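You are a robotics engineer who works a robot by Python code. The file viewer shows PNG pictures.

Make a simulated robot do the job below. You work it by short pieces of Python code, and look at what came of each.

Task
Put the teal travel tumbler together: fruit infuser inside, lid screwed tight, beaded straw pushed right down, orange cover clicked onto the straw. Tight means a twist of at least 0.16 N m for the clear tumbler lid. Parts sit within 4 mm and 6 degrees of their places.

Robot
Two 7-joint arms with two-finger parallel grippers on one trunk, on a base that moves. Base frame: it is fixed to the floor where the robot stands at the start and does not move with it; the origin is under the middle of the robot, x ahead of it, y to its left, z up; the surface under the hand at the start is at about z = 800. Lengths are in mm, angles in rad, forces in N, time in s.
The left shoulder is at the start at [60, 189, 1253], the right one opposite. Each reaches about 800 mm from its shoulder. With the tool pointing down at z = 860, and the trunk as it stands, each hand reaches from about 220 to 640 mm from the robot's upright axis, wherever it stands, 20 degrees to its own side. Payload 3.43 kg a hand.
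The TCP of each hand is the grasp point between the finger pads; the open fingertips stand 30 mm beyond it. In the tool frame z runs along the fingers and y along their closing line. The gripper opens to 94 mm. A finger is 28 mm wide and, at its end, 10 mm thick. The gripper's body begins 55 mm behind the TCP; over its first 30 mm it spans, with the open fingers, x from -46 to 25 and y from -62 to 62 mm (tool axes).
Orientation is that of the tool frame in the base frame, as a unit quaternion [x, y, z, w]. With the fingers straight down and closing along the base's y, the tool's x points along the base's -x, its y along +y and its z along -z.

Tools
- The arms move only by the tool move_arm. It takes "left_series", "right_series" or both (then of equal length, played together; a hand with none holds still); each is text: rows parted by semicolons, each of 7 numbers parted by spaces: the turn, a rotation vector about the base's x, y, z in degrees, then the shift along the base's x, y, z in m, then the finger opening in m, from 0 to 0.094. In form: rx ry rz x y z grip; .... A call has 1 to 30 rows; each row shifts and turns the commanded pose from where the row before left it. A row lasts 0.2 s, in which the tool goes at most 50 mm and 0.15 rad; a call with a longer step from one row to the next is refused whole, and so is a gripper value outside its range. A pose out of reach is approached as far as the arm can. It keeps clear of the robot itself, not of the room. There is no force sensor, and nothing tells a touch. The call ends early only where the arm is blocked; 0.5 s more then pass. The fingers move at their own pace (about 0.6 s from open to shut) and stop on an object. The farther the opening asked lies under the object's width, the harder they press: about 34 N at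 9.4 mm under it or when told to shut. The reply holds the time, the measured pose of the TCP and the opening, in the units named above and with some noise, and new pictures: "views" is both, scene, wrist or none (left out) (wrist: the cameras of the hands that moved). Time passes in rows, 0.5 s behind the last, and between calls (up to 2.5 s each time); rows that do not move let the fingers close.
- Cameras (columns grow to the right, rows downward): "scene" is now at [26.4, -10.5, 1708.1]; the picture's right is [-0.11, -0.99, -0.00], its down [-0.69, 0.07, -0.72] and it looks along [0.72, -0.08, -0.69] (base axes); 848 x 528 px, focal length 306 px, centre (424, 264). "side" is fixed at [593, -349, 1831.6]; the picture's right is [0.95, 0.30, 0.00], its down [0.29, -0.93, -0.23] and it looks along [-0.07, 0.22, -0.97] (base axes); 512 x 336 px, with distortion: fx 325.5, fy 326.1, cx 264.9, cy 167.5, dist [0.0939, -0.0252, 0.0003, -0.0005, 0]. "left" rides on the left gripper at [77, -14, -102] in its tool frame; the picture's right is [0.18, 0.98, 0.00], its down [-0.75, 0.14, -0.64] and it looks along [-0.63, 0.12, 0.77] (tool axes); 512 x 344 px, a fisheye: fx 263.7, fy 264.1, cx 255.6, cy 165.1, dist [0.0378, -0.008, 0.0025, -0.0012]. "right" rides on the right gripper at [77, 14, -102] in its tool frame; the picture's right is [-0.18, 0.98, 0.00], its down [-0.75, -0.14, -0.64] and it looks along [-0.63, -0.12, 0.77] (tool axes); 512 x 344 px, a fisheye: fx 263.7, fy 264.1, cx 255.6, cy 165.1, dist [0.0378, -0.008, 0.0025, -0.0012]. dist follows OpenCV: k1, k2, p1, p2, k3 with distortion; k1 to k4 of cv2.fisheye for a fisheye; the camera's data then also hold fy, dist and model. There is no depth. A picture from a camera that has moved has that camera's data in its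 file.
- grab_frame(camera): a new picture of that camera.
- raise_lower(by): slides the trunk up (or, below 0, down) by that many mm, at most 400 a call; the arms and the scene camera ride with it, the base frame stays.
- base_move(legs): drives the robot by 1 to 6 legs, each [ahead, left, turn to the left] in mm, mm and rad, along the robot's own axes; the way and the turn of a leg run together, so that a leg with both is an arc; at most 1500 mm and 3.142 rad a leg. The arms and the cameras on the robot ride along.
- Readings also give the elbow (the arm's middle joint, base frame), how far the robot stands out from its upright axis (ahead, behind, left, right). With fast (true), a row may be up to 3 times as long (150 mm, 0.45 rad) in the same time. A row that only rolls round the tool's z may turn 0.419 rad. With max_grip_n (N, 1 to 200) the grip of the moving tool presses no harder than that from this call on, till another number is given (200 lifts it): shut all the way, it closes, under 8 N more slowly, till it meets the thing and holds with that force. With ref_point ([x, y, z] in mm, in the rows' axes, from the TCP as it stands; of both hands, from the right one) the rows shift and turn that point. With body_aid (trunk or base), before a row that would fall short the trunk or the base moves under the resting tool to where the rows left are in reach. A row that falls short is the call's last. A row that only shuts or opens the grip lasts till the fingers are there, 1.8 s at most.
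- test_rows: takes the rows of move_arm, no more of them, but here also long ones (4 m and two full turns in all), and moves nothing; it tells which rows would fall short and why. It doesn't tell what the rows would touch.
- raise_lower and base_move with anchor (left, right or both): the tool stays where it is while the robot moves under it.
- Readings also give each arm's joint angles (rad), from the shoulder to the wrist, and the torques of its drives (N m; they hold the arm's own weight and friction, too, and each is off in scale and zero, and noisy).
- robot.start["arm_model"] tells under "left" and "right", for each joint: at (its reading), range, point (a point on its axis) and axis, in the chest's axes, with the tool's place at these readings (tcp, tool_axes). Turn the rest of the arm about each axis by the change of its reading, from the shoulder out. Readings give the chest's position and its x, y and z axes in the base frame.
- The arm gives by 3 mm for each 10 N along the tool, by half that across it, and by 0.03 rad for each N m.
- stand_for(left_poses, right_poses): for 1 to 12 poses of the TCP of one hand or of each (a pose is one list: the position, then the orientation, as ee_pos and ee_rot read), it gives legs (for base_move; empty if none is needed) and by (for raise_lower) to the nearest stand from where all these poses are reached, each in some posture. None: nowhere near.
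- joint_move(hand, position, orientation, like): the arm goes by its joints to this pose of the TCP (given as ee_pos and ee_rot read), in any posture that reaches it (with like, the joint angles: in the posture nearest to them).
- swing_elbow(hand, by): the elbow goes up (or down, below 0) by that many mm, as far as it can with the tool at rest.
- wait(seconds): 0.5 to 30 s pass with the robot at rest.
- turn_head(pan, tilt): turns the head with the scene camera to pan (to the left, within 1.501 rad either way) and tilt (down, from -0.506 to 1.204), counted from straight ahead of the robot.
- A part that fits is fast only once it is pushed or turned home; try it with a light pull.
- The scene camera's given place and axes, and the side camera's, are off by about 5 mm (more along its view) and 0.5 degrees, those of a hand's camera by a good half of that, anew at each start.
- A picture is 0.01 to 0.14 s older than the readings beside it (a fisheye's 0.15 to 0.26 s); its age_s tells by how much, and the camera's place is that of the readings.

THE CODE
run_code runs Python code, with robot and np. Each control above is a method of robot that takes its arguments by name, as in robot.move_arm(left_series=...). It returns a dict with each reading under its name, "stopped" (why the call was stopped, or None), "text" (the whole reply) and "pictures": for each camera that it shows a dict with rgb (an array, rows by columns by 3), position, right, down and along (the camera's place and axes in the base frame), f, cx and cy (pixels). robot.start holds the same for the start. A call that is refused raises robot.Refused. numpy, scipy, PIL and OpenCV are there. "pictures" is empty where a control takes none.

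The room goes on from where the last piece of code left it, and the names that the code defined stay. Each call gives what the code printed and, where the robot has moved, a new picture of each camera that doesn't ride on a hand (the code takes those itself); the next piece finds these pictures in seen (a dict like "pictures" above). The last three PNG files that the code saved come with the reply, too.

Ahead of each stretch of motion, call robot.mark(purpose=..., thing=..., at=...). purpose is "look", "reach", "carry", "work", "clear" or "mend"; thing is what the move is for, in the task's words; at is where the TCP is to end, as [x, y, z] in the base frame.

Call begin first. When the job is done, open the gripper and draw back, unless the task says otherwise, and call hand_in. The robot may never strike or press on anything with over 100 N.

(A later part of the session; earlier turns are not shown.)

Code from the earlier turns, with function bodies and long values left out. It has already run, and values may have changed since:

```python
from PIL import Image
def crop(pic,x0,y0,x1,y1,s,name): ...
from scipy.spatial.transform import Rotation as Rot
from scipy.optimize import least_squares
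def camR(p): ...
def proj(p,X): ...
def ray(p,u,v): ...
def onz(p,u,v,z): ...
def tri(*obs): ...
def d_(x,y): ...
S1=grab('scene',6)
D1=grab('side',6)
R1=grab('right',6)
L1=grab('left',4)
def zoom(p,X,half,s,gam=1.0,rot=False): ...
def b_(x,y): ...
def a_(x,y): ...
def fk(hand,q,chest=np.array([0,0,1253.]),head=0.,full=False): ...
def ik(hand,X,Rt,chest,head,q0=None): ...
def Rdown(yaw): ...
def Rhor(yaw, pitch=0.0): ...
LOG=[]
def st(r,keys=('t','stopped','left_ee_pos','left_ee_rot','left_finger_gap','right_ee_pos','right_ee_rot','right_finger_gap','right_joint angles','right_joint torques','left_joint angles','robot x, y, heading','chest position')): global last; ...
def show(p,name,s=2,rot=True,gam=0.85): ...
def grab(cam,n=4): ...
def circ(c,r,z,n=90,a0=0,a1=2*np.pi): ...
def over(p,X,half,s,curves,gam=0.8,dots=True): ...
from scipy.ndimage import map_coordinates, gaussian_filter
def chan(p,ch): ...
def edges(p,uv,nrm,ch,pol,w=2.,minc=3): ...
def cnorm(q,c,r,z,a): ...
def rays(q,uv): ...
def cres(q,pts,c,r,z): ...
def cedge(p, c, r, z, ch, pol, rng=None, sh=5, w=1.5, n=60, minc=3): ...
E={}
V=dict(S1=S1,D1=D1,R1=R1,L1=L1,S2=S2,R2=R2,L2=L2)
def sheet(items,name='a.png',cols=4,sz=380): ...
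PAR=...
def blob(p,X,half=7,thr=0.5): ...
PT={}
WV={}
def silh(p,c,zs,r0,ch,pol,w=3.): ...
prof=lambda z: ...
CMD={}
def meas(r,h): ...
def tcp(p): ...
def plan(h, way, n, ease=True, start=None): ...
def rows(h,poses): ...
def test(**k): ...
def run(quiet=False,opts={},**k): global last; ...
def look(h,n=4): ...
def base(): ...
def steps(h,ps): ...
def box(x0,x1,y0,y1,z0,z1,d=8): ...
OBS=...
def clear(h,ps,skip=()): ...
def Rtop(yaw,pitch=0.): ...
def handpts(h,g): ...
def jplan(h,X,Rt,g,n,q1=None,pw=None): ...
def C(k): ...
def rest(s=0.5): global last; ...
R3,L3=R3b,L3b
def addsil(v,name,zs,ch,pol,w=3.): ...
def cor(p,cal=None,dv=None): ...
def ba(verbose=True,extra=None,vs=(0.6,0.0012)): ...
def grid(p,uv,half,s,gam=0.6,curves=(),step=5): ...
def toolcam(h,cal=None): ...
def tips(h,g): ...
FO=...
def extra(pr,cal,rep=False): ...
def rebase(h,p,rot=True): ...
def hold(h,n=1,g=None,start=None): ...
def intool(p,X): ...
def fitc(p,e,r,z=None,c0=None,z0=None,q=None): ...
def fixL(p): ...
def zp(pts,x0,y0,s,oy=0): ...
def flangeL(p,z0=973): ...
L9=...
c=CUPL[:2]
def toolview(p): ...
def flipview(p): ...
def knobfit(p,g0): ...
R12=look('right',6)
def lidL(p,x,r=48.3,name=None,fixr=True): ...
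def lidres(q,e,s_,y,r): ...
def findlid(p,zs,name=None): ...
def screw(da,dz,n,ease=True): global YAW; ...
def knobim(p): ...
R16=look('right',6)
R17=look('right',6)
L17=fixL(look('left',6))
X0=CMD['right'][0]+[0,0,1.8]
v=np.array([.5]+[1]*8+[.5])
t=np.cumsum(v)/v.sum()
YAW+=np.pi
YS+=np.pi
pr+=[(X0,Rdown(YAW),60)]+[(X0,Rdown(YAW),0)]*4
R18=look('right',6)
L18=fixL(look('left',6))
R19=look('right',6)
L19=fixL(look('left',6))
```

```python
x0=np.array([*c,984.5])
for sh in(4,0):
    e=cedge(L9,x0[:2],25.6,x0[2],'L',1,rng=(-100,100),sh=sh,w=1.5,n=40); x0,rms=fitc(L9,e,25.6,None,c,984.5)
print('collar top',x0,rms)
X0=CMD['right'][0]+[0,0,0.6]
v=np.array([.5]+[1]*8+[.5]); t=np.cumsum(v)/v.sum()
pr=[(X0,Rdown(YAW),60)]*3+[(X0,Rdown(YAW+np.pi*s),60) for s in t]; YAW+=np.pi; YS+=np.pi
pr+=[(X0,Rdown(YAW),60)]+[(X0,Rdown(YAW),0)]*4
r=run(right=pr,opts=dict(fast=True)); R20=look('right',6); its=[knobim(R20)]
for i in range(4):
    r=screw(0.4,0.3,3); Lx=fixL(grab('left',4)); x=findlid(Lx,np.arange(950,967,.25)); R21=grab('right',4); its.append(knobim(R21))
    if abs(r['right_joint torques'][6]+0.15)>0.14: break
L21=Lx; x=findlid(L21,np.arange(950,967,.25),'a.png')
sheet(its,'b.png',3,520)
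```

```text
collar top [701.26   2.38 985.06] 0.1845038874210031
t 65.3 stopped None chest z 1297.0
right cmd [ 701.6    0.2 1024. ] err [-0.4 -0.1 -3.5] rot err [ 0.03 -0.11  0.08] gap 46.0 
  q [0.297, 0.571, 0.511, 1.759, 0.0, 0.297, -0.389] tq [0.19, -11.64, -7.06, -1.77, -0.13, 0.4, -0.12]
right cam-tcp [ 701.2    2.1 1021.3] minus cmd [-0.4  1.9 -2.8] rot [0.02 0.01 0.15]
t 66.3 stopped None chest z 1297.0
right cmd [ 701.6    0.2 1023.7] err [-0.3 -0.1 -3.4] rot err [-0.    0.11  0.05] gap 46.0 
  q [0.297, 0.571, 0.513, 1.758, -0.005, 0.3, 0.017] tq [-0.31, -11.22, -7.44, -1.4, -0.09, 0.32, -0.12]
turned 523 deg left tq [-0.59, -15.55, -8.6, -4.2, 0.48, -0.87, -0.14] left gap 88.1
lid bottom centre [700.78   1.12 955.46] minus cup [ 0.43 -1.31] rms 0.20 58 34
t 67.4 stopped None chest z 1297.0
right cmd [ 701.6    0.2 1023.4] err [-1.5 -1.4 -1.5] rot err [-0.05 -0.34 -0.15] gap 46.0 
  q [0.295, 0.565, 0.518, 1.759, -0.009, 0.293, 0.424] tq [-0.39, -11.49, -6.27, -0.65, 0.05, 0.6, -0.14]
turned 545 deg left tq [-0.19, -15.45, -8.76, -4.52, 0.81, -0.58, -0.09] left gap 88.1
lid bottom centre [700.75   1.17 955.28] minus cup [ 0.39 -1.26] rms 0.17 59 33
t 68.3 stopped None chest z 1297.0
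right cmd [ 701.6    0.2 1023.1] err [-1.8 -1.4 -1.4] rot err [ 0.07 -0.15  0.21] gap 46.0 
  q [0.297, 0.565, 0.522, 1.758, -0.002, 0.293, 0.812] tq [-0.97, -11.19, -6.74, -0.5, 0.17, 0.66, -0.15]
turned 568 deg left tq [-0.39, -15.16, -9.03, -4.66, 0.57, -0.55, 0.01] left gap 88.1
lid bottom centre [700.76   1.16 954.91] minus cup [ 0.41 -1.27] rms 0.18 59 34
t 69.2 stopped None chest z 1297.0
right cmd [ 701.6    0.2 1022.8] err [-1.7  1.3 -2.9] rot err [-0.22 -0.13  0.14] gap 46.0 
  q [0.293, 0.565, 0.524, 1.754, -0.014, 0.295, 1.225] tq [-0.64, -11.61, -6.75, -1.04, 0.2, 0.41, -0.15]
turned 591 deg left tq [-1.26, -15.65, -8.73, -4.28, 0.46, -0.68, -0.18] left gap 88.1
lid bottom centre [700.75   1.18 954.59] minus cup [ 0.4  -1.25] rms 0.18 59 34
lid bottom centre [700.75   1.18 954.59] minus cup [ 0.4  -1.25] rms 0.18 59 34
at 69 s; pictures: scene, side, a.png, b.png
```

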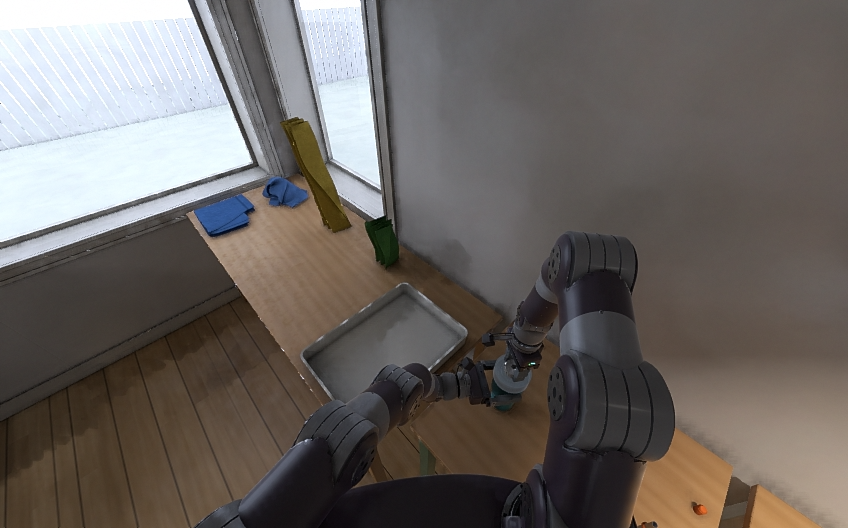

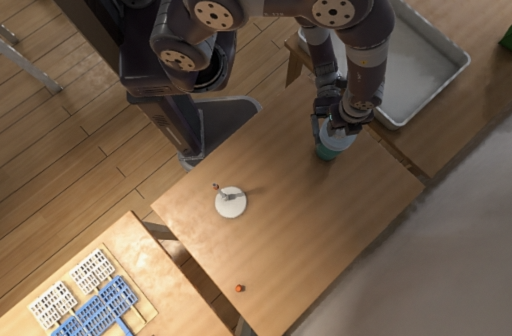

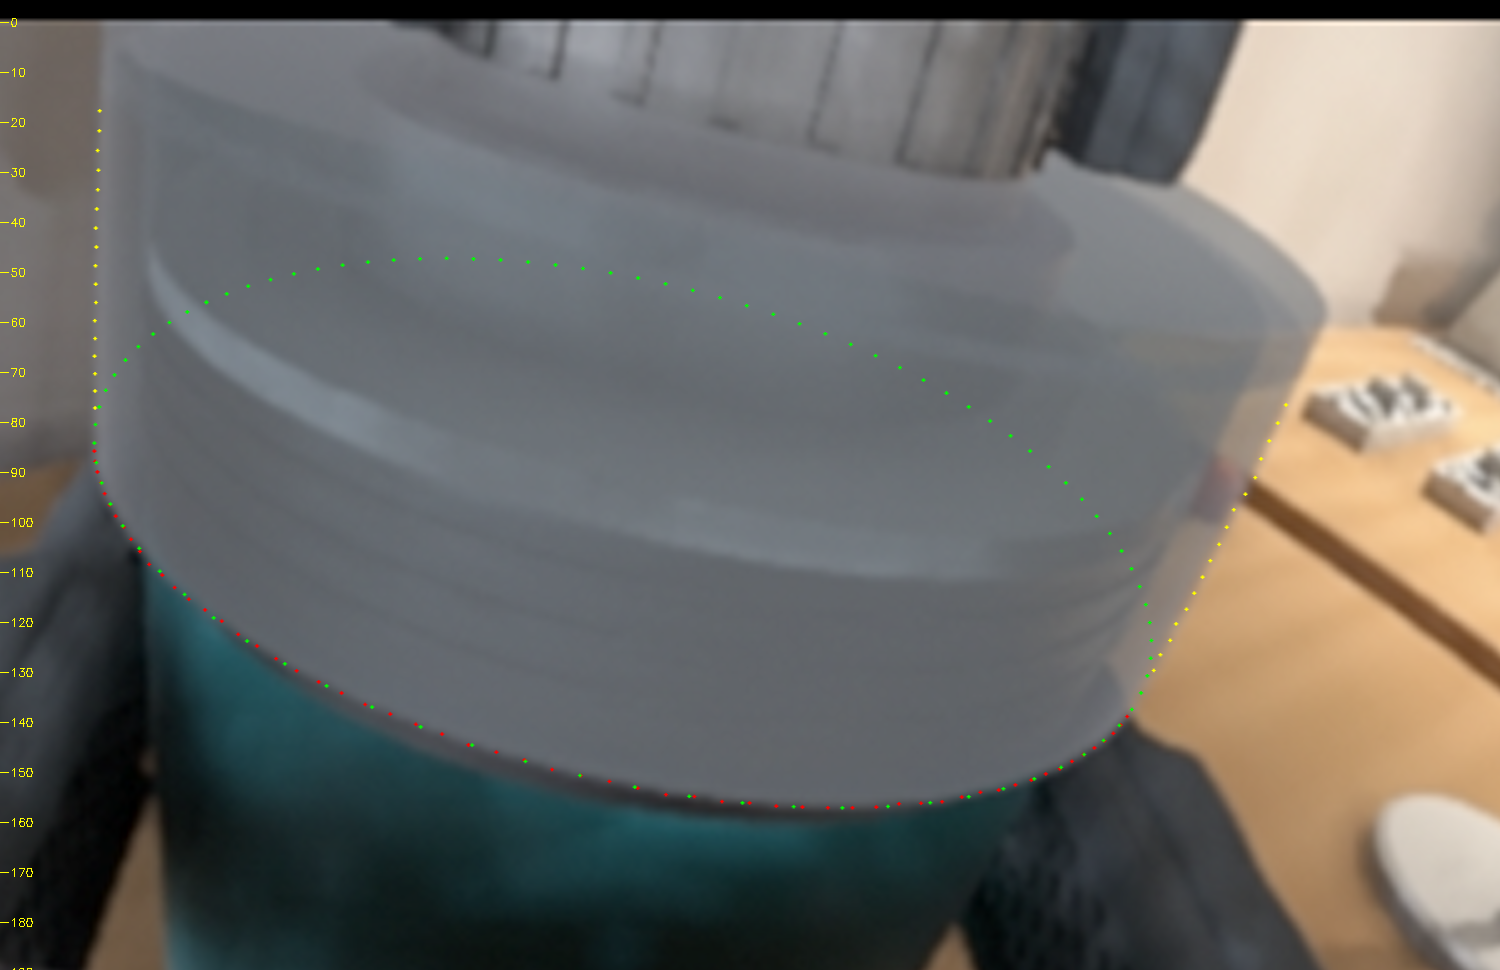

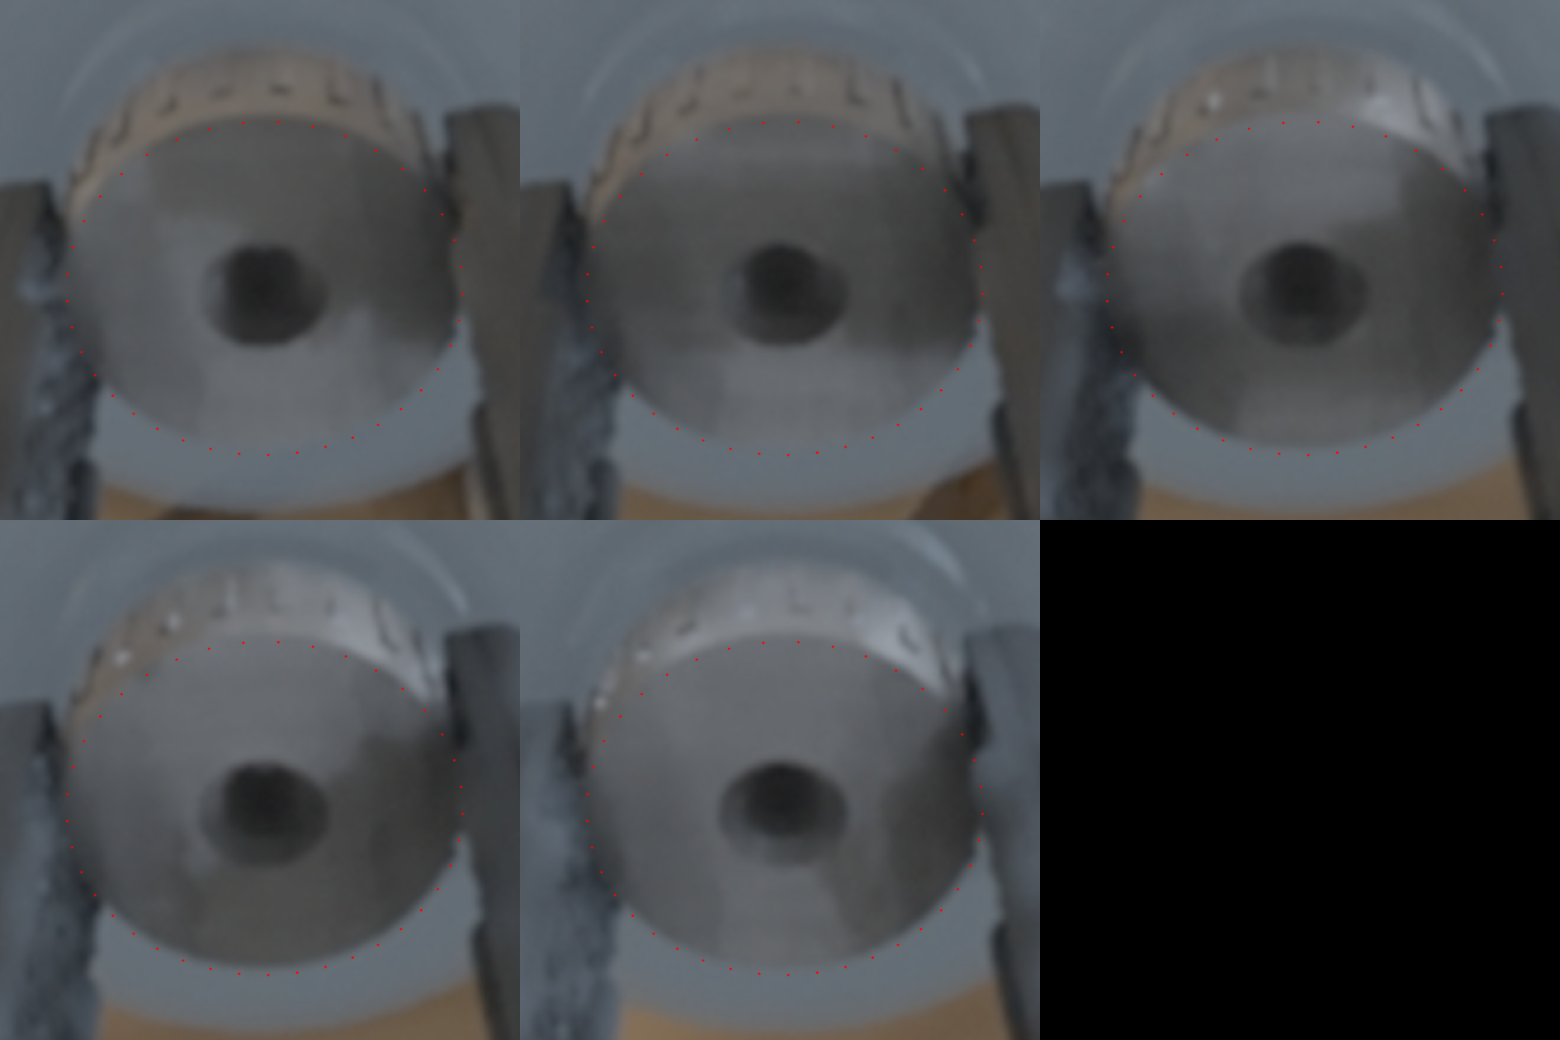

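```python
its=[knobim(R21)]
for i in range(4):
    r=screw(0.43,0.25,3); Lx=fixL(grab('left',4)); x=findlid(Lx,np.arange(946,958,.25)); R22=grab('right',4); its.append(knobim(R22))
    if abs(r['right_joint torques'][6]+0.15)>0.14: break
L22=Lx; x=findlid(L22,np.arange(946,958,.25),'a.png')
sheet(its,'b.png',3,520)
```

```text
t 70.1 stopped None chest z 1297.0
right cmd [ 701.6    0.2 1022.6] err [-1.9  1.3 -3. ] rot err [-0.16 -0.33 -0.08] gap 46.0 
  q [0.293, 0.564, 0.527, 1.754, -0.016, 0.291, 1.663] tq [-0.97, -11.43, -6.73, -1.61, 0.26, 0.23, -0.28]
turned 616 deg left tq [-1.47, -15.11, -9.02, -4.69, 0.27, -0.72, -0.17] left gap 88.1
lid bottom centre [700.73   1.26 954.44] minus cup [ 0.38 -1.17] rms 0.17 60 34
t 71.1 stopped None chest z 1297.0
right cmd [ 701.6    0.2 1022.4] err [-1.4 -0.3 -2.1] rot err [-0.32  0.07  0.58] gap 46.4 
  q [0.293, 0.569, 0.525, 1.745, -0.017, 0.302, 2.082] tq [0.27, -10.69, -7.17, -1.93, 0.43, -0.32, 0.25]
turned 641 deg left tq [-1.57, -15.62, -9.44, -4.94, 0.45, -0.88, -0.14] left gap 88.1
lid bottom centre [700.9    0.57 954.33] minus cup [ 0.55 -1.87] rms 0.19 60 33
lid bottom centre [700.9    0.57 954.33] minus cup [ 0.55 -1.87] rms 0.19 60 33
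at 71 s; pictures: scene, side, a.png, b.png
```

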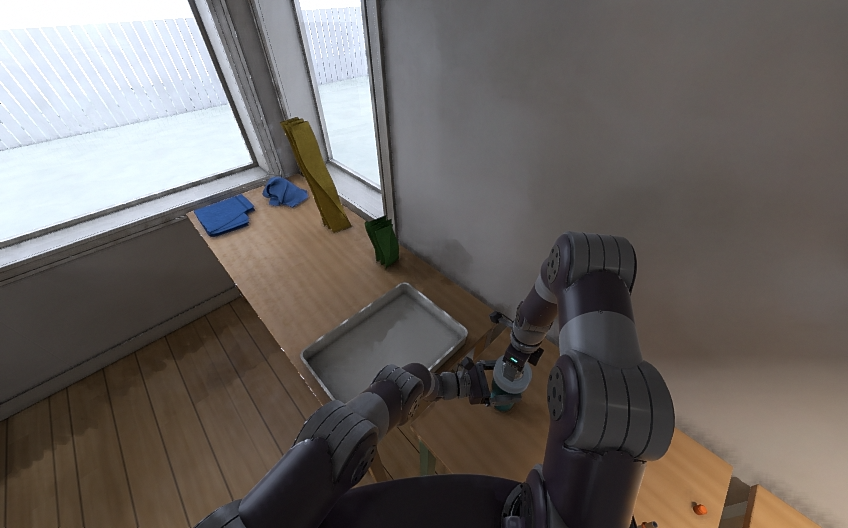

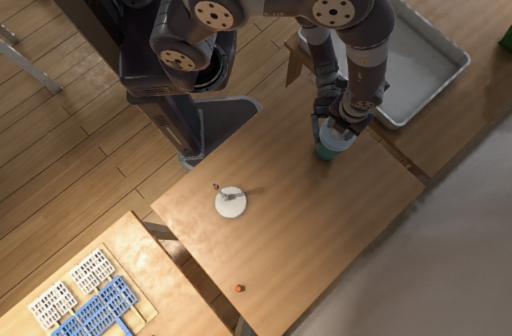

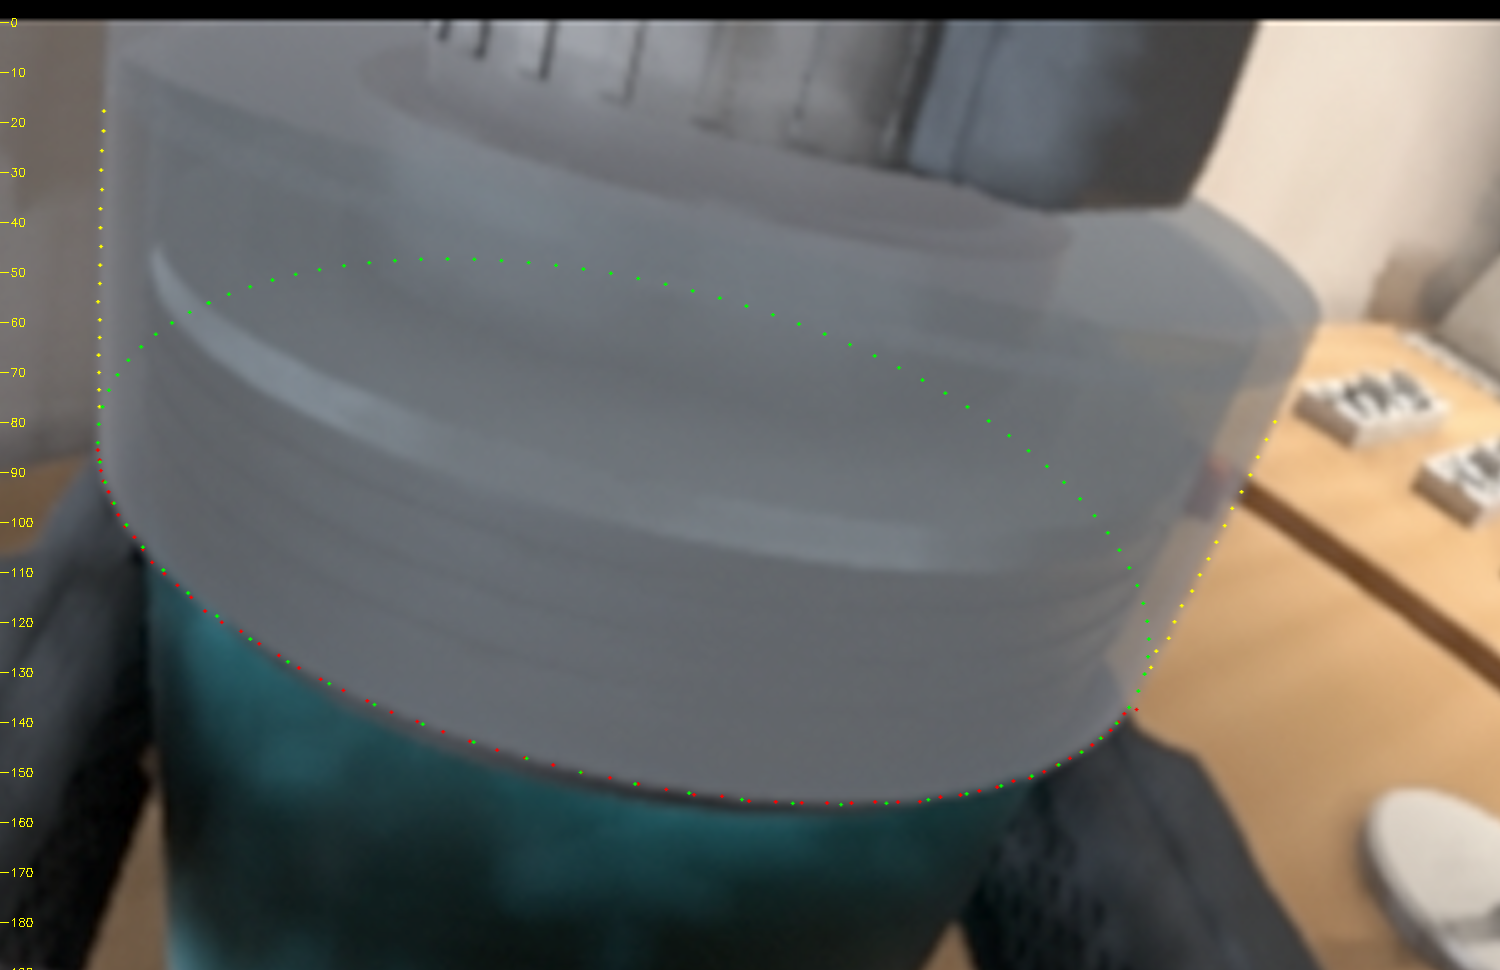

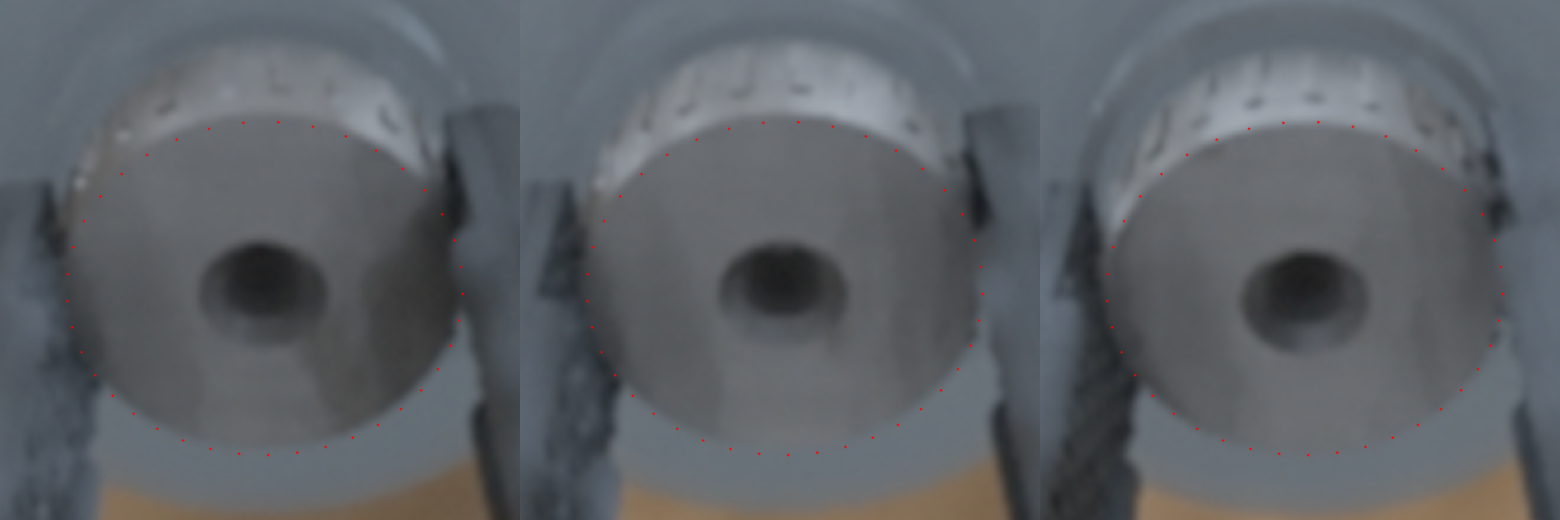

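```python
base_t=[l['right_joint torques'][6] for l in LOG[-22:-1]]; print('free-running J7 torque',np.mean(base_t).round(3),np.std(base_t).round(3))
for i in range(2):
    r=rest(0.5); print(r['right_joint torques'],np.degrees(Rot.from_matrix(meas(r,'right')[1]@CMD['right'][1].T).as_rotvec()))
# straw geometry from the earlier views
V['R12']=R12
its=[]
for p,X,h in((L3,(437,-248,1030),26),(R1,(437,-248,1030),30),(R12,(437,-248,1000),30),(S1,(437,-248,1030),14),(L3,(440,-249,850),22),(R1,(440,-249,850),22),(R12,(440,-249,850),26),(L9,(440,-249,850),22)):
    its.append(grid(cor(p),proj(cor(p),X)[0],h,int(210/h),0.8))
sheet(its,'a.png',4,420)
for i in its: print(i.shape)
```

```text
free-running J7 torque -0.151 0.046
[-0.46, -11.11, -7.25, -2.53, 0.47, -0.26, 0.23] [-0.32  0.07  0.42]
[-0.48, -11.18, -7.1, -1.93, 0.44, -0.26, 0.19] [-0.32  0.07  0.42]
(416, 416, 3)
(420, 420, 3)
(420, 420, 3)
(420, 420, 3)
(396, 396, 3)
(396, 396, 3)
(416, 416, 3)
(396, 396, 3)
at 72 s; pictures: scene, side, a.png
```

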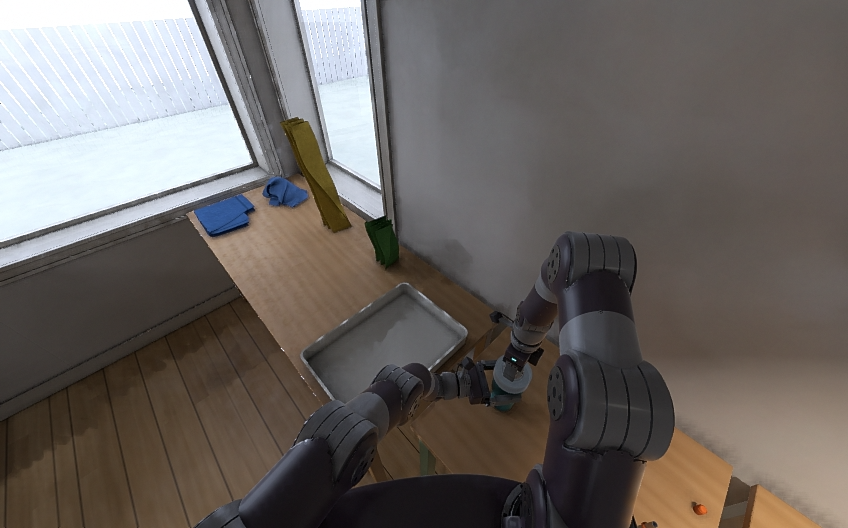

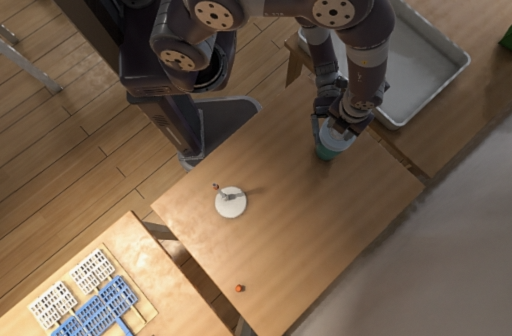

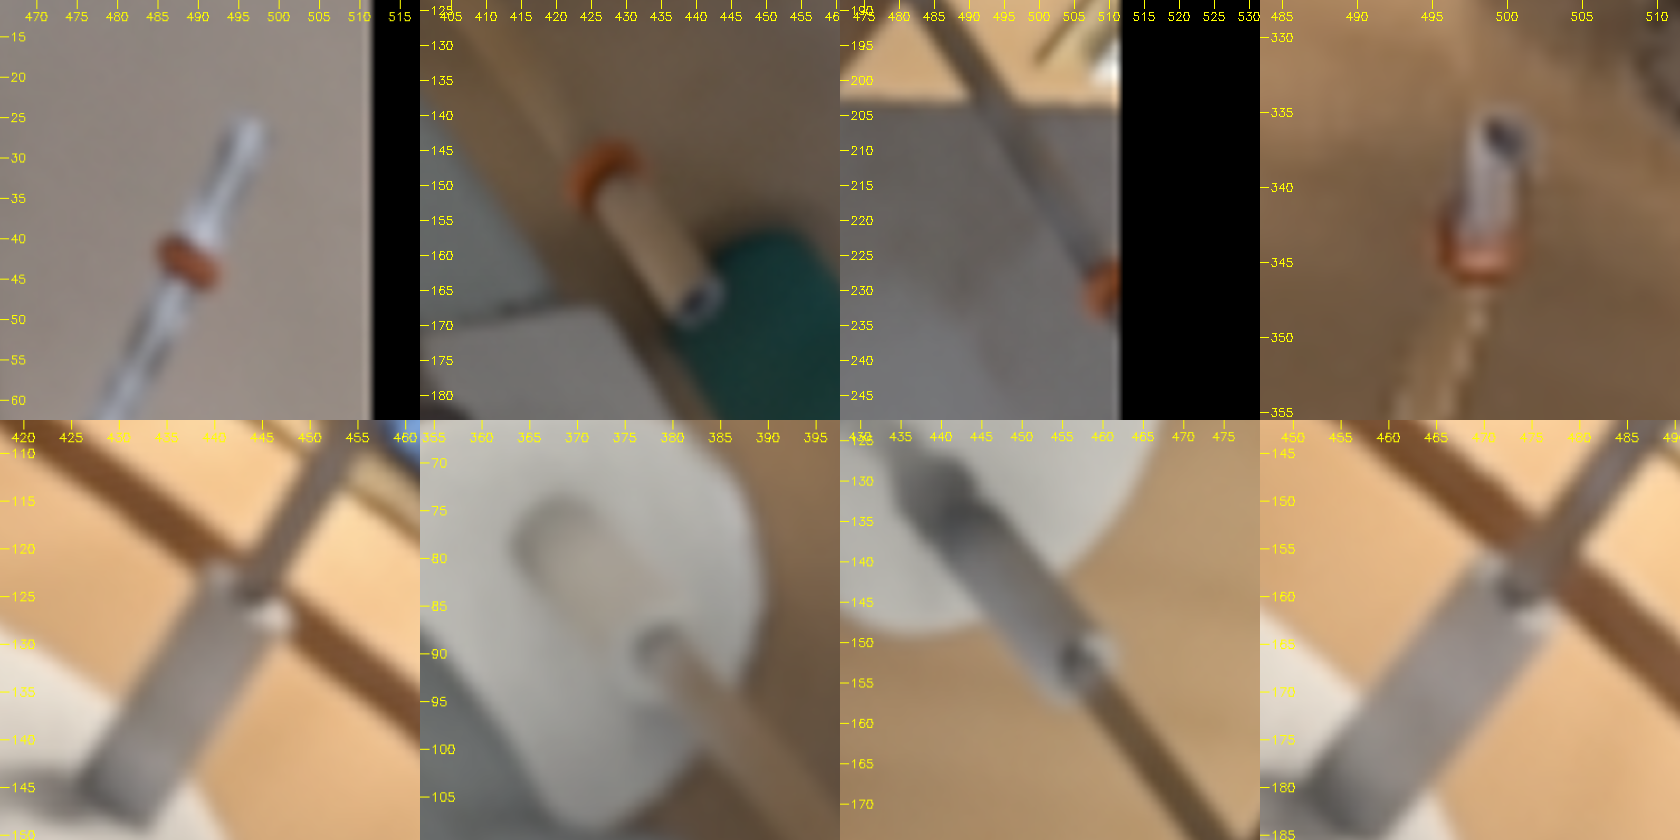

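```python
top_,r_=tri((cor(L3),496.3,25.8),(cor(R1),440.0,166.5),(cor(S1),499.6,336.8),(cor(D1),213.6,184)); print('straw top',top_,r_)
print('top (hand cams)',tri((cor(L3),496.3,25.8),(cor(R1),440.0,166.5)))
print('bead',tri((cor(L3),488.8,43.0),(cor(R1),427.0,149.2),(cor(R12),510.3,230.3)))
sl,r_=tri((cor(L3),443.8,124.8),(cor(R1),378.7,90.6),(cor(R12),457.3,152.7),(cor(L9),473.5,159)); print('sleeve top',sl,r_)
print('sleeve base',tri((cor(L3),429.8,146.5),(cor(R1),368.5,79)))
print('straw above sleeve',tri((cor(L3),450.3,114.0),(cor(R12),465,163.2)))
# straw centre line from edge pairs
def axis_obs(p,A,B,ts,ch='L',w=7):
    q=cor(p); out=[]; I=chan(p,ch)
    for t in ts:
        X=A+(B-A)*t; uv=proj(q,X)[0]; T=proj(q,X+(B-A)*.01)[0]-uv; T/=np.linalg.norm(T); N=np.array([T[1],-T[0]])
        s=np.arange(-w,w+.01,.1); pr_=np.mean([map_coordinates(I,(uv+k*T+s[:,None]*N).T[::-1],order=1) for k in(-1,0,1)],0)
        g=np.abs(pr_[6:]-pr_[:-6]); ss=s[3:-3]; hw=4.3*q['f']/np.linalg.norm(X-q['position'])
        best=max(((g[i]*g[j])**.5,(ss[i]+ss[j])/2,ss[j]-ss[i]) for i in range(len(g)) for j in range(i+int(hw*17),min(len(g),i+int(hw*27))))
        out.append((uv+best[1]*N,best[1],best[2]*np.linalg.norm(X-q['position'])/q['f']))
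    return out
A=np.array(sl);B=np.array(top_)
for nm,p in(('L3',L3),('R1',R1),('R12',R12),('L1',L1)):
    print(nm,[(round(o[1],1),round(o[2],1)) for o in axis_obs(p,A,B,[.08,.15,.25,.4,.55,.7,.92] if nm!='L1' else [.08,.15,.25])])
```

```text
straw top [ 438.  -248.  1050.9] [1.6, 0.6, 0.6, 1.6]
top (hand cams) (array([ 440. , -246. , 1049.5]), [0.1, 0.1])
bead (array([ 437.9, -248.8, 1020.2]), [1.0, 0.4, 0.7])
sleeve top [ 439.  -248.5  860.4] [1.5, 0.6, 2.0, 0.9]
sleeve base (array([ 438.6, -247.1,  811.4]), [0.8, 0.8])
straw above sleeve (array([ 436. , -251.8,  882.2]), [0.5, 0.5])
L3 [(np.float64(-0.6), np.float64(8.7)), (np.float64(-0.7), np.float64(8.8)), (np.float64(-0.7), np.float64(9.3)), (np.float64(-0.5), np.float64(9.4)), (np.float64(-0.2), np.float64(9.7)), (np.float64(-1.3), np.float64(7.5)), (np.float64(0.8), np.float64(7.3))]
R1 [(np.float64(1.3), np.float64(7.2)), (np.float64(0.5), np.float64(10.5)), (np.float64(0.6), np.float64(10.0)), (np.float64(0.4), np.float64(10.0)), (np.float64(0.2), np.float64(9.6)), (np.float64(-0.6), np.float64(7.2)), (np.float64(0.1), np.float64(9.9))]
R12 [(np.float64(0.5), np.float64(8.6)), (np.float64(0.6), np.float64(8.7)), (np.float64(0.7), np.float64(8.8)), (np.float64(4.5), np.float64(7.2)), (np.float64(0.9), np.float64(8.7)), (np.float64(0.6), np.float64(8.9)), (np.float64(4.4), np.float64(7.2))]
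L1 [(np.float64(-2.0), np.float64(7.3)), (np.float64(0.1), np.float64(7.1)), (np.float64(0.3), np.float64(7.2))]
at 72 s; pictures: none, as the robot has not moved
```

```python
CMD['right'][0]=CMD['right'][0]+[-1.2,1.8,-3.0]
print('yaw',YAW); RW=Rdown(YAW); X0=CMD['right'][0].copy(); sx,sy=438.5,-248.2
OBS['cup']=(700.4,2,48.5,987); OBS['knob']=(700.4,2,24,1003); OBS.pop('lid',None); OBS['straw']=(sx,sy,7,1051)
p1=[(X0+[0,0,1],RW,60)]*3
p2=plan('right',[(X0+[0,0,30],RW,60),((600,-100,1105),RW,48),((sx+15,sy+12,1112),RW,36),((sx,sy,1098),RW,32)],16,start=p1[-1]); p2+=hold('right',start=p2[-1])
steps('right',p1+p2); clear('right',p2[2:])
t_=robot.test_rows(right_series=rows('right',p1+p2+[((sx,sy,1055),RW,30),((sx,sy,1130),RW,30),((570,-123,1220),RW,30),((700,2,1265),RW,30)]))['text']; print(t_)
```

```text
yaw -1.9768146928204144
max step 38.3 0.000
right clearance {'cup': (2.3, 0), 'straw': (19.3, 15), 'cover': (334.3, 15), 'knob': (-13.7, 0), 'table': (188.3, 0), 'wall': (216.3, 0)}
Traceback (most recent call last):
  File "code52", line 8, in <module>
    t_=robot.test_rows(right_series=rows('right',p1+p2+[((sx,sy,1055),RW,30),((sx,sy,1130),RW,30),((570,-123,1220),RW,30),((700,2,1265),RW,30)]))['text']; print(t_)
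                                    ~~~~^^^^^^^^^^^^^^^^^^^^^^^^^^^^^^^^^^^^^^^^^^^^^^^^^^^^^^^^^^^^^^^^^^^^^^^^^^^^^^^^^^^^^^^^^^^^^^^^^^^^^^^^
  File "code11", line 32, in rows
    rv=np.degrees(Rot.from_matrix(r@Rr.T).as_rotvec()); d=(x-X)/1000
                                                           ~^~
TypeError: unsupported operand type(s) for -: 'tuple' and 'tuple'
at 72 s; pictures: none, as the robot has not moved
```

```python
ex=[(np.array(X,float),RW,30) for X in((sx,sy,1055),(sx,sy,1130),(570,-123,1220),(700,2,1265),(700,2,1050))]
t_=robot.test_rows(right_series=rows('right',p1+p2+ex))['text']; print(t_)
t2=robot.test_rows(right_series=rows('right',p1+p2))['text']; print(t2)
if 'every row is in reach' in t2:
    robot.mark(purpose='reach',thing='beaded straw',at=[438,-248,1055])
    r=run(right=p1+p2); R23=look('right',6); L23=look('left',6); show(R23,'a.png'); show(L23,'b.png')
```

```text
every row is in reach
every row is in reach
t 76.7 stopped None chest z 1297.9
right cmd [ 438.5 -248.2 1098. ] err [-2.4 -1.9 -0.2] rot err [ 0.41 -0.    0.01] gap 32.2 
  q [1.564, 0.077, 0.593, 2.238, 0.012, 0.237, 0.794] tq [0.54, -7.33, -6.46, -1.48, -0.13, -0.11, -0.16]
right cam-tcp [ 435.9 -247.2 1098.9] minus cmd [-2.6  1.   0.9] rot [0.3  0.07 0.03]
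left cam-tcp [696.5  12.6 926.6] minus cmd [ 0.5  1.1 -0.4] rot [ 0.45 -0.14 -0.17]
at 77 s; pictures: scene, side, a.png, b.png
```

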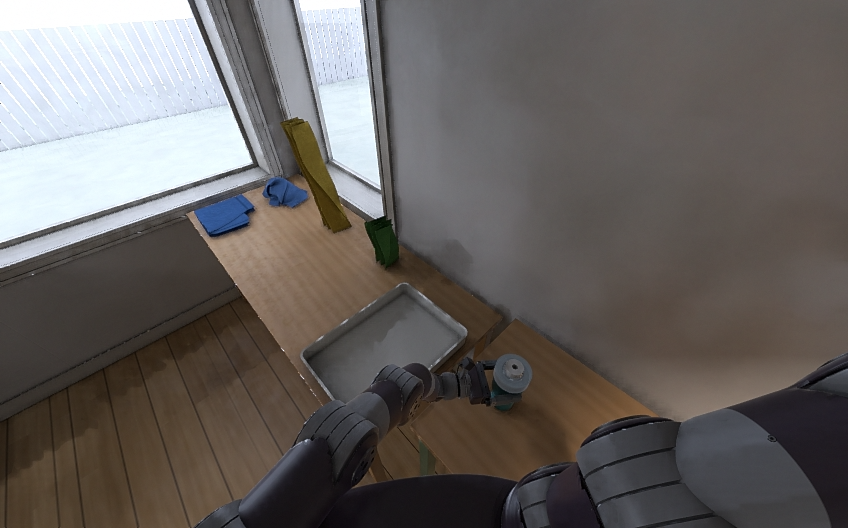

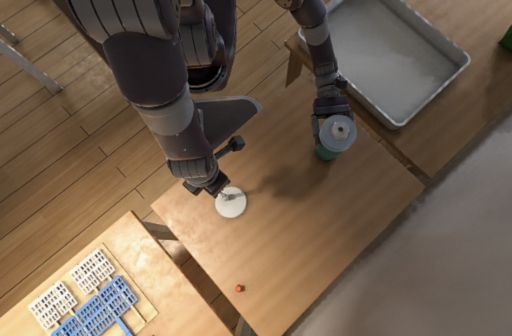

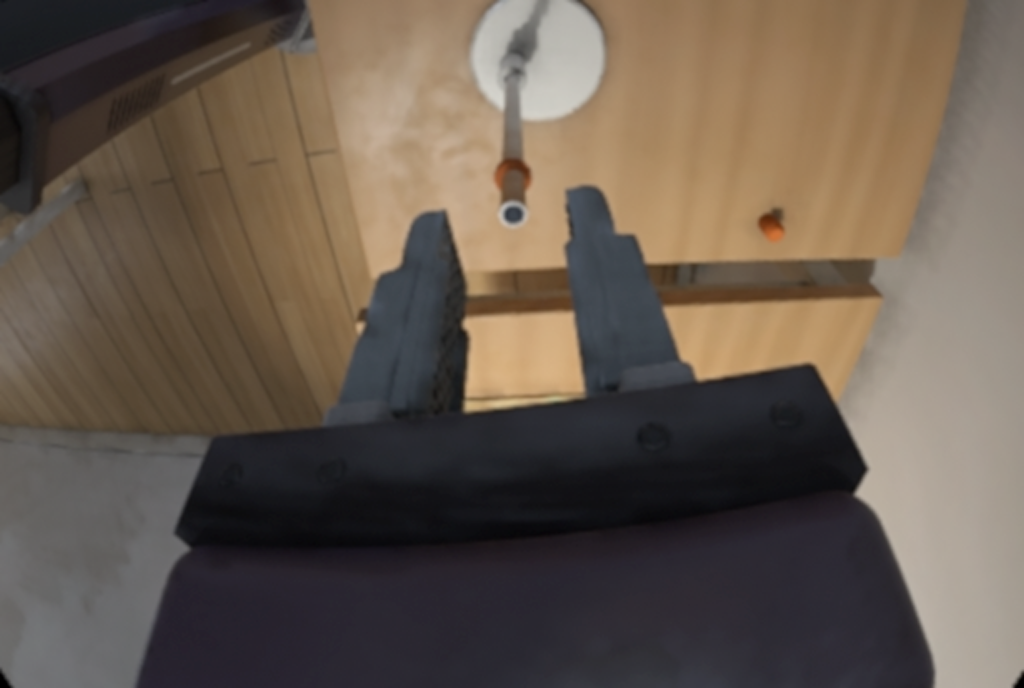

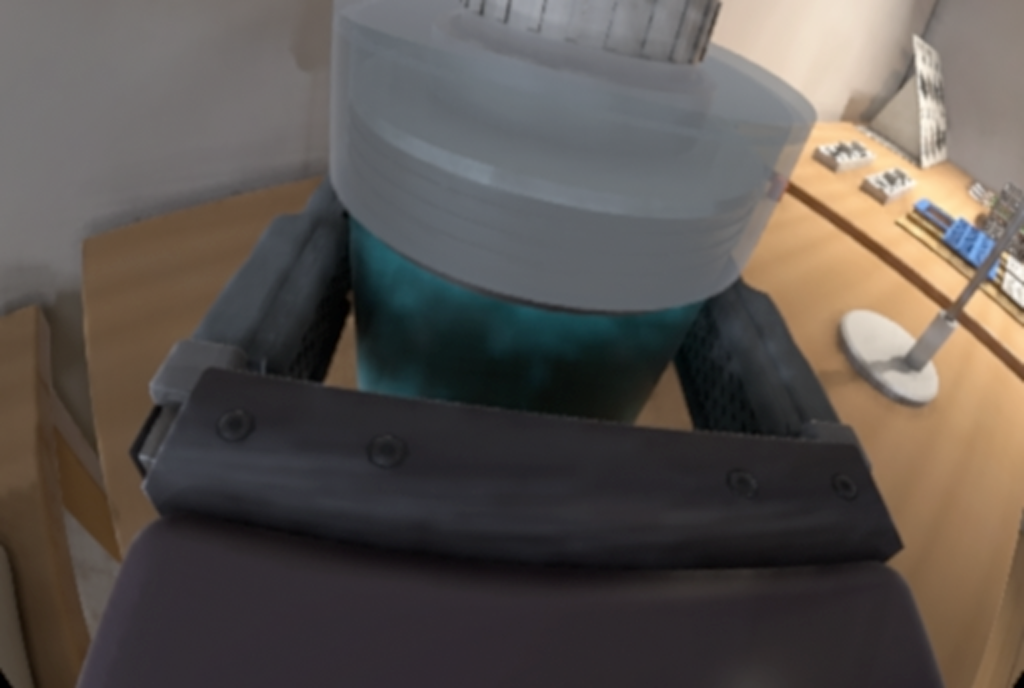

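```python
V['R23']=R23; V['L9']=L9
def darkc(p,uv,h=5):
    x0=int(round(uv[0]))-h;y0=int(round(uv[1]))-h; a=p['rgbf'][y0:y0+2*h+1,x0:x0+2*h+1,0]; yy,xx=np.mgrid[:2*h+1,:2*h+1]
    w=np.clip(np.percentile(a,60)-a,0,None)*(np.hypot(xx-h,yy-h)<=h); return np.array([x0+(w*xx).sum()/w.sum(),y0+(w*yy).sum()/w.sum()])
q=cor(R23); Xs=onz(q,256.2,106.3,1050.3); print(Xs)
eo=cedge(R23,Xs[:2],4.5,1050.3,'B',-1,n=24,sh=1.5,w=1.2); s=least_squares(lambda y:cres(q,eo,y[:2],y[2],1050.3),[*Xs[:2],4.5],loss='soft_l1',f_scale=.3); print('outer',s.x)
PT['R23','stop']=proj(q,[*s.x[:2],1050.3])[0]; PT['L3','stop']=np.array([496.3,25.8]); PT['R1','stop']=np.array([440.0,166.5]); PT['S1','stop']=np.array([499.6,336.8])
PAR.update(stop_x=438.5,stop_y=-248,stop_z=1050.3,slv_x=439,slv_y=-248.5,slv_z=860.4)
PT['L3','slv']=np.array([443.8,124.8]);PT['R1','slv']=np.array([378.7,90.6]);PT['R12','slv']=np.array([457.3,152.7]);PT['R23','slv']=np.array([256.3,35.5]); WV['R23','slv']=.5
PT['R1','bead']=np.array([427.0,149.2]); PT.pop(('S1','bead')); PT.pop(('D1','bead')); PT['R12','bead']=np.array([510.3,230.3]); WV['R12','bead']=.5
V.pop('L9')
E['R23','stand']=cedge(R23,*C('stand'),'B',-1,rng=(60,300),n=40); E['R12','stand']=cedge(R12,*C('stand'),'B',-1,rng=(90,270),n=30)
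PT['R23','cover']=blob(R23,(PAR['cover_x'],PAR['cover_y'],PAR['cover_z']),11)
FO.append(('right',32.2,[(221.8,104.6),(231.7,142.5),(282.2,95.2),(285,135.5)]))
its=[grid(q,uv,14,14,0.7,[[uv]]) for uv in FO[-1][2]]+[grid(q,PT['R23','stop'],14,14,0.8,[eo,[PT['R23','stop']]]),grid(q,(256,88),14,14,0.8),grid(q,PT['R23','slv'],14,14,0.8,[[PT['R23','slv']]]),grid(q,PT['R23','cover'],14,14,0.8,[[PT['R23','cover']]])]
FO.pop(); sheet(its,'a.png',4,392)
ba(extra=extra,vs=(1.3,0.0015),verbose=False)
for k in('stop','bead','slv'): print(k,intool(R23,[PAR[k+'_x'],PAR[k+'_y'],PAR[k+'_z']]))
```

```text
[ 435.24 -247.79 1050.3 ]
outer [ 434.93 -248.21    5.  ]
cup_x 700.2(0.5); cup_y 2.4(0.5); lid_x 867.0(0.7); lid_y -114.9(0.6); inf_x 603.4(0.7); inf_y -400.0(0.6); stand_x 456.0(0.6); stand_y -254.2(0.5); cup_in_r 40.1(0.1); cup_in_z 969.9(0.8); knob_r 23.1(0.1); knob_z 848.6(0.8); hole_r 6.5(0.1); flange_r 43.8(0.2); flange_z 883.3(1.0); col_in_r 25.6(0.1); col_in_z 896.6(0.9); stand_r 49.6(0.1); stand_z 809.2(0.8); cover_x 560.5(1.1); cover_y -484.7(1.1); cover_z 811.9(1.8); bead_x 437.6(1.0); bead_y -248.2(1.1); bead_z 1020.2(1.0); band_r 43.7(0.2); band_z 949.8(0.8); cupw_r 42.9(0.1); f_c 1.2(0.3); f_w 13.8(0.1); f_z 29.3(0.5); s_x 24.2(0.5); s_z -65.2(0.7); s_y1 40.1(0.4); s_y2 22.0(0.2); lidtop_r 48.3(0.2); lidtop_z 832.2(1.0); lidbot_z 800.1(0.9); stop_x 437.4(0.7); stop_y -248.6(0.7); stop_z 1051.5(0.9); slv_x 439.1(0.8); slv_y -247.1(0.8); slv_z 860.4(1.0)
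scene [ 0.2 -5.5  4.2] [0.08 0.25 0.14] sd [1.9 1.9 2. ]
side [ 2.6 -0.5 -0.9] [-0.07  0.22  0.12] sd [2.5 3.  1.7]
left [-3.6  2.   3.9] [ 0.09 -0.13  0.12] sd [0.2 0.4 0.7]
right [-0.6  1.4 -3.7] [-0.39  0.25 -0.07] sd [0.2 0.4 0.8]
{'S1': [-0.3, -0.4, 0.3], 'R1': [0.0, -0.7, -0.1], 'L1': [-0.7, -0.8, -0.2], 'S2': [0.7, 0.6, 0.0], 'R2': [1.0, 1.2, -1.2], 'L2': [-0.0, -0.0, -0.0], 'R3': [-0.9, -0.5, -0.2], 'L3': [-1.8, 1.4, 0.1], 'R4': [0.8, 0.6, 0.6], 'L4': [-1.3, 0.8, -1.2], 'R6': [-0.3, -2.4, -1.4], 'R7': [1.2, -0.6, 2.7], 'R9': [0.4, 0.3, 0.4], 'R12': [-1.1, 0.9, -0.1], 'R23': [2.0, -0.8, 0.3]}
stop [-1.03 -0.01 47.72]
bead [-0.72  0.06 79.06]
slv [  0.26   1.52 238.82]
at 77 s; pictures: a.png
```

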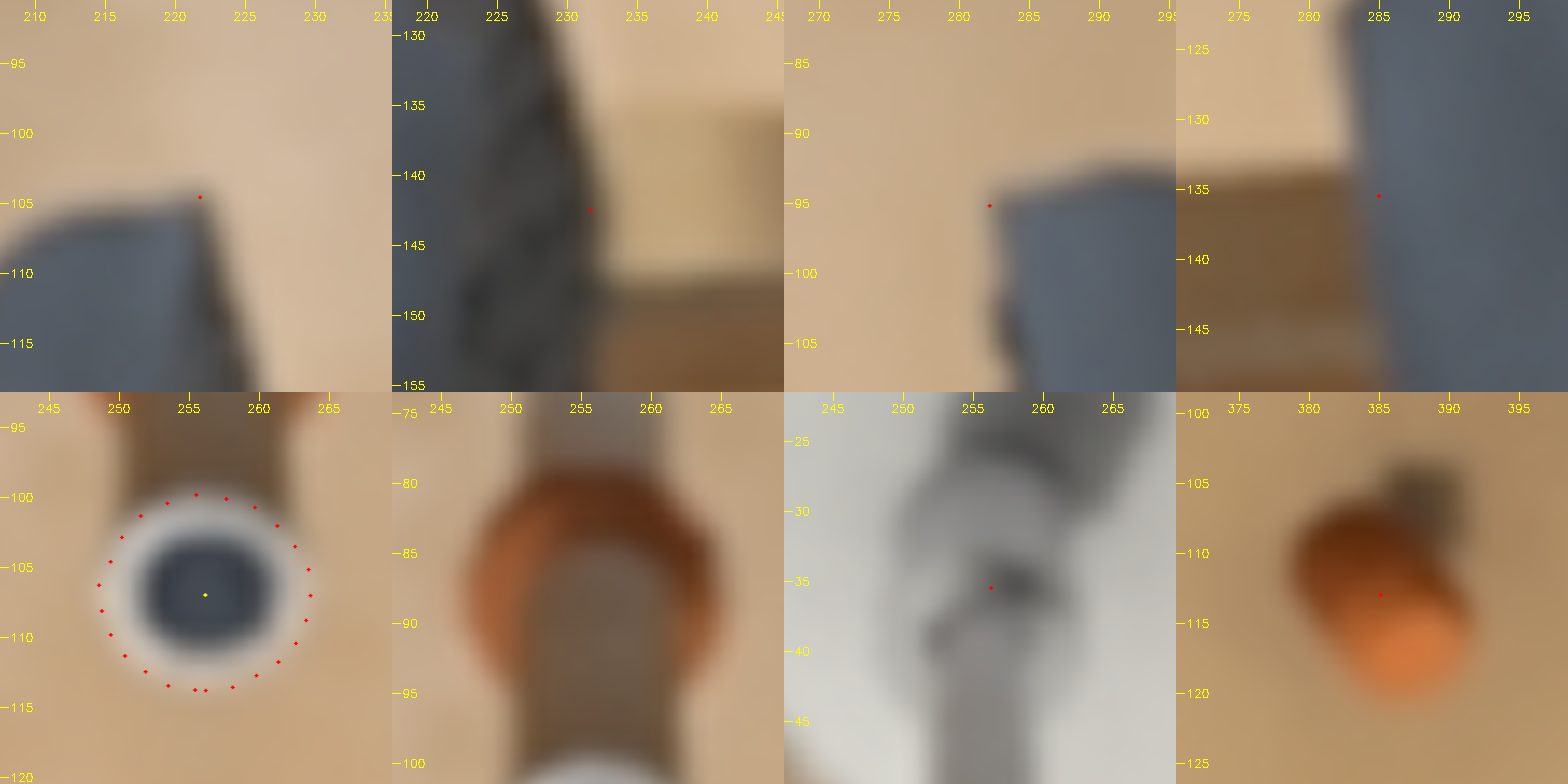

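```python
X0=CMD['right'][0].copy(); d=RW@[-0.9,0,0]
pr=plan('right',[(X0+d+[0,0,-20],RW,24),(X0+d+[0,0,-42.5],RW,20)],6); pr+=hold('right',1,start=pr[-1])
r=run(right=pr); R24=look('right',6)
def sview(p,curves=(),c=(256,85),h=75,s=6): return grid(cor(flipview(p)),c,h,s,0.8,curves,10)
ax=np.array([[0,0,-z] for z in(5,30,36,60,100,150,196,247)],float)
Image.fromarray(sview(R24,[ax],c=(256,95),h=85)).save('a.png')
```

```text
t 78.2 stopped None chest z 1297.9
right cmd [ 438.1 -249.  1055.5] err [-2.2 -1.5 -0.1] rot err [ 0.22 -0.13  0.17] gap 19.8 
  q [1.564, 0.201, 0.679, 2.175, 0.024, 0.089, 0.778] tq [1.11, -8.31, -6.35, -0.97, -0.19, 0.05, -0.12]
right cam-tcp [ 438.7 -247.5 1055.9] minus cmd [0.6 1.5 0.4] rot [ 0.08 -0.05  0.17]
at 78 s; pictures: scene, side, a.png
```

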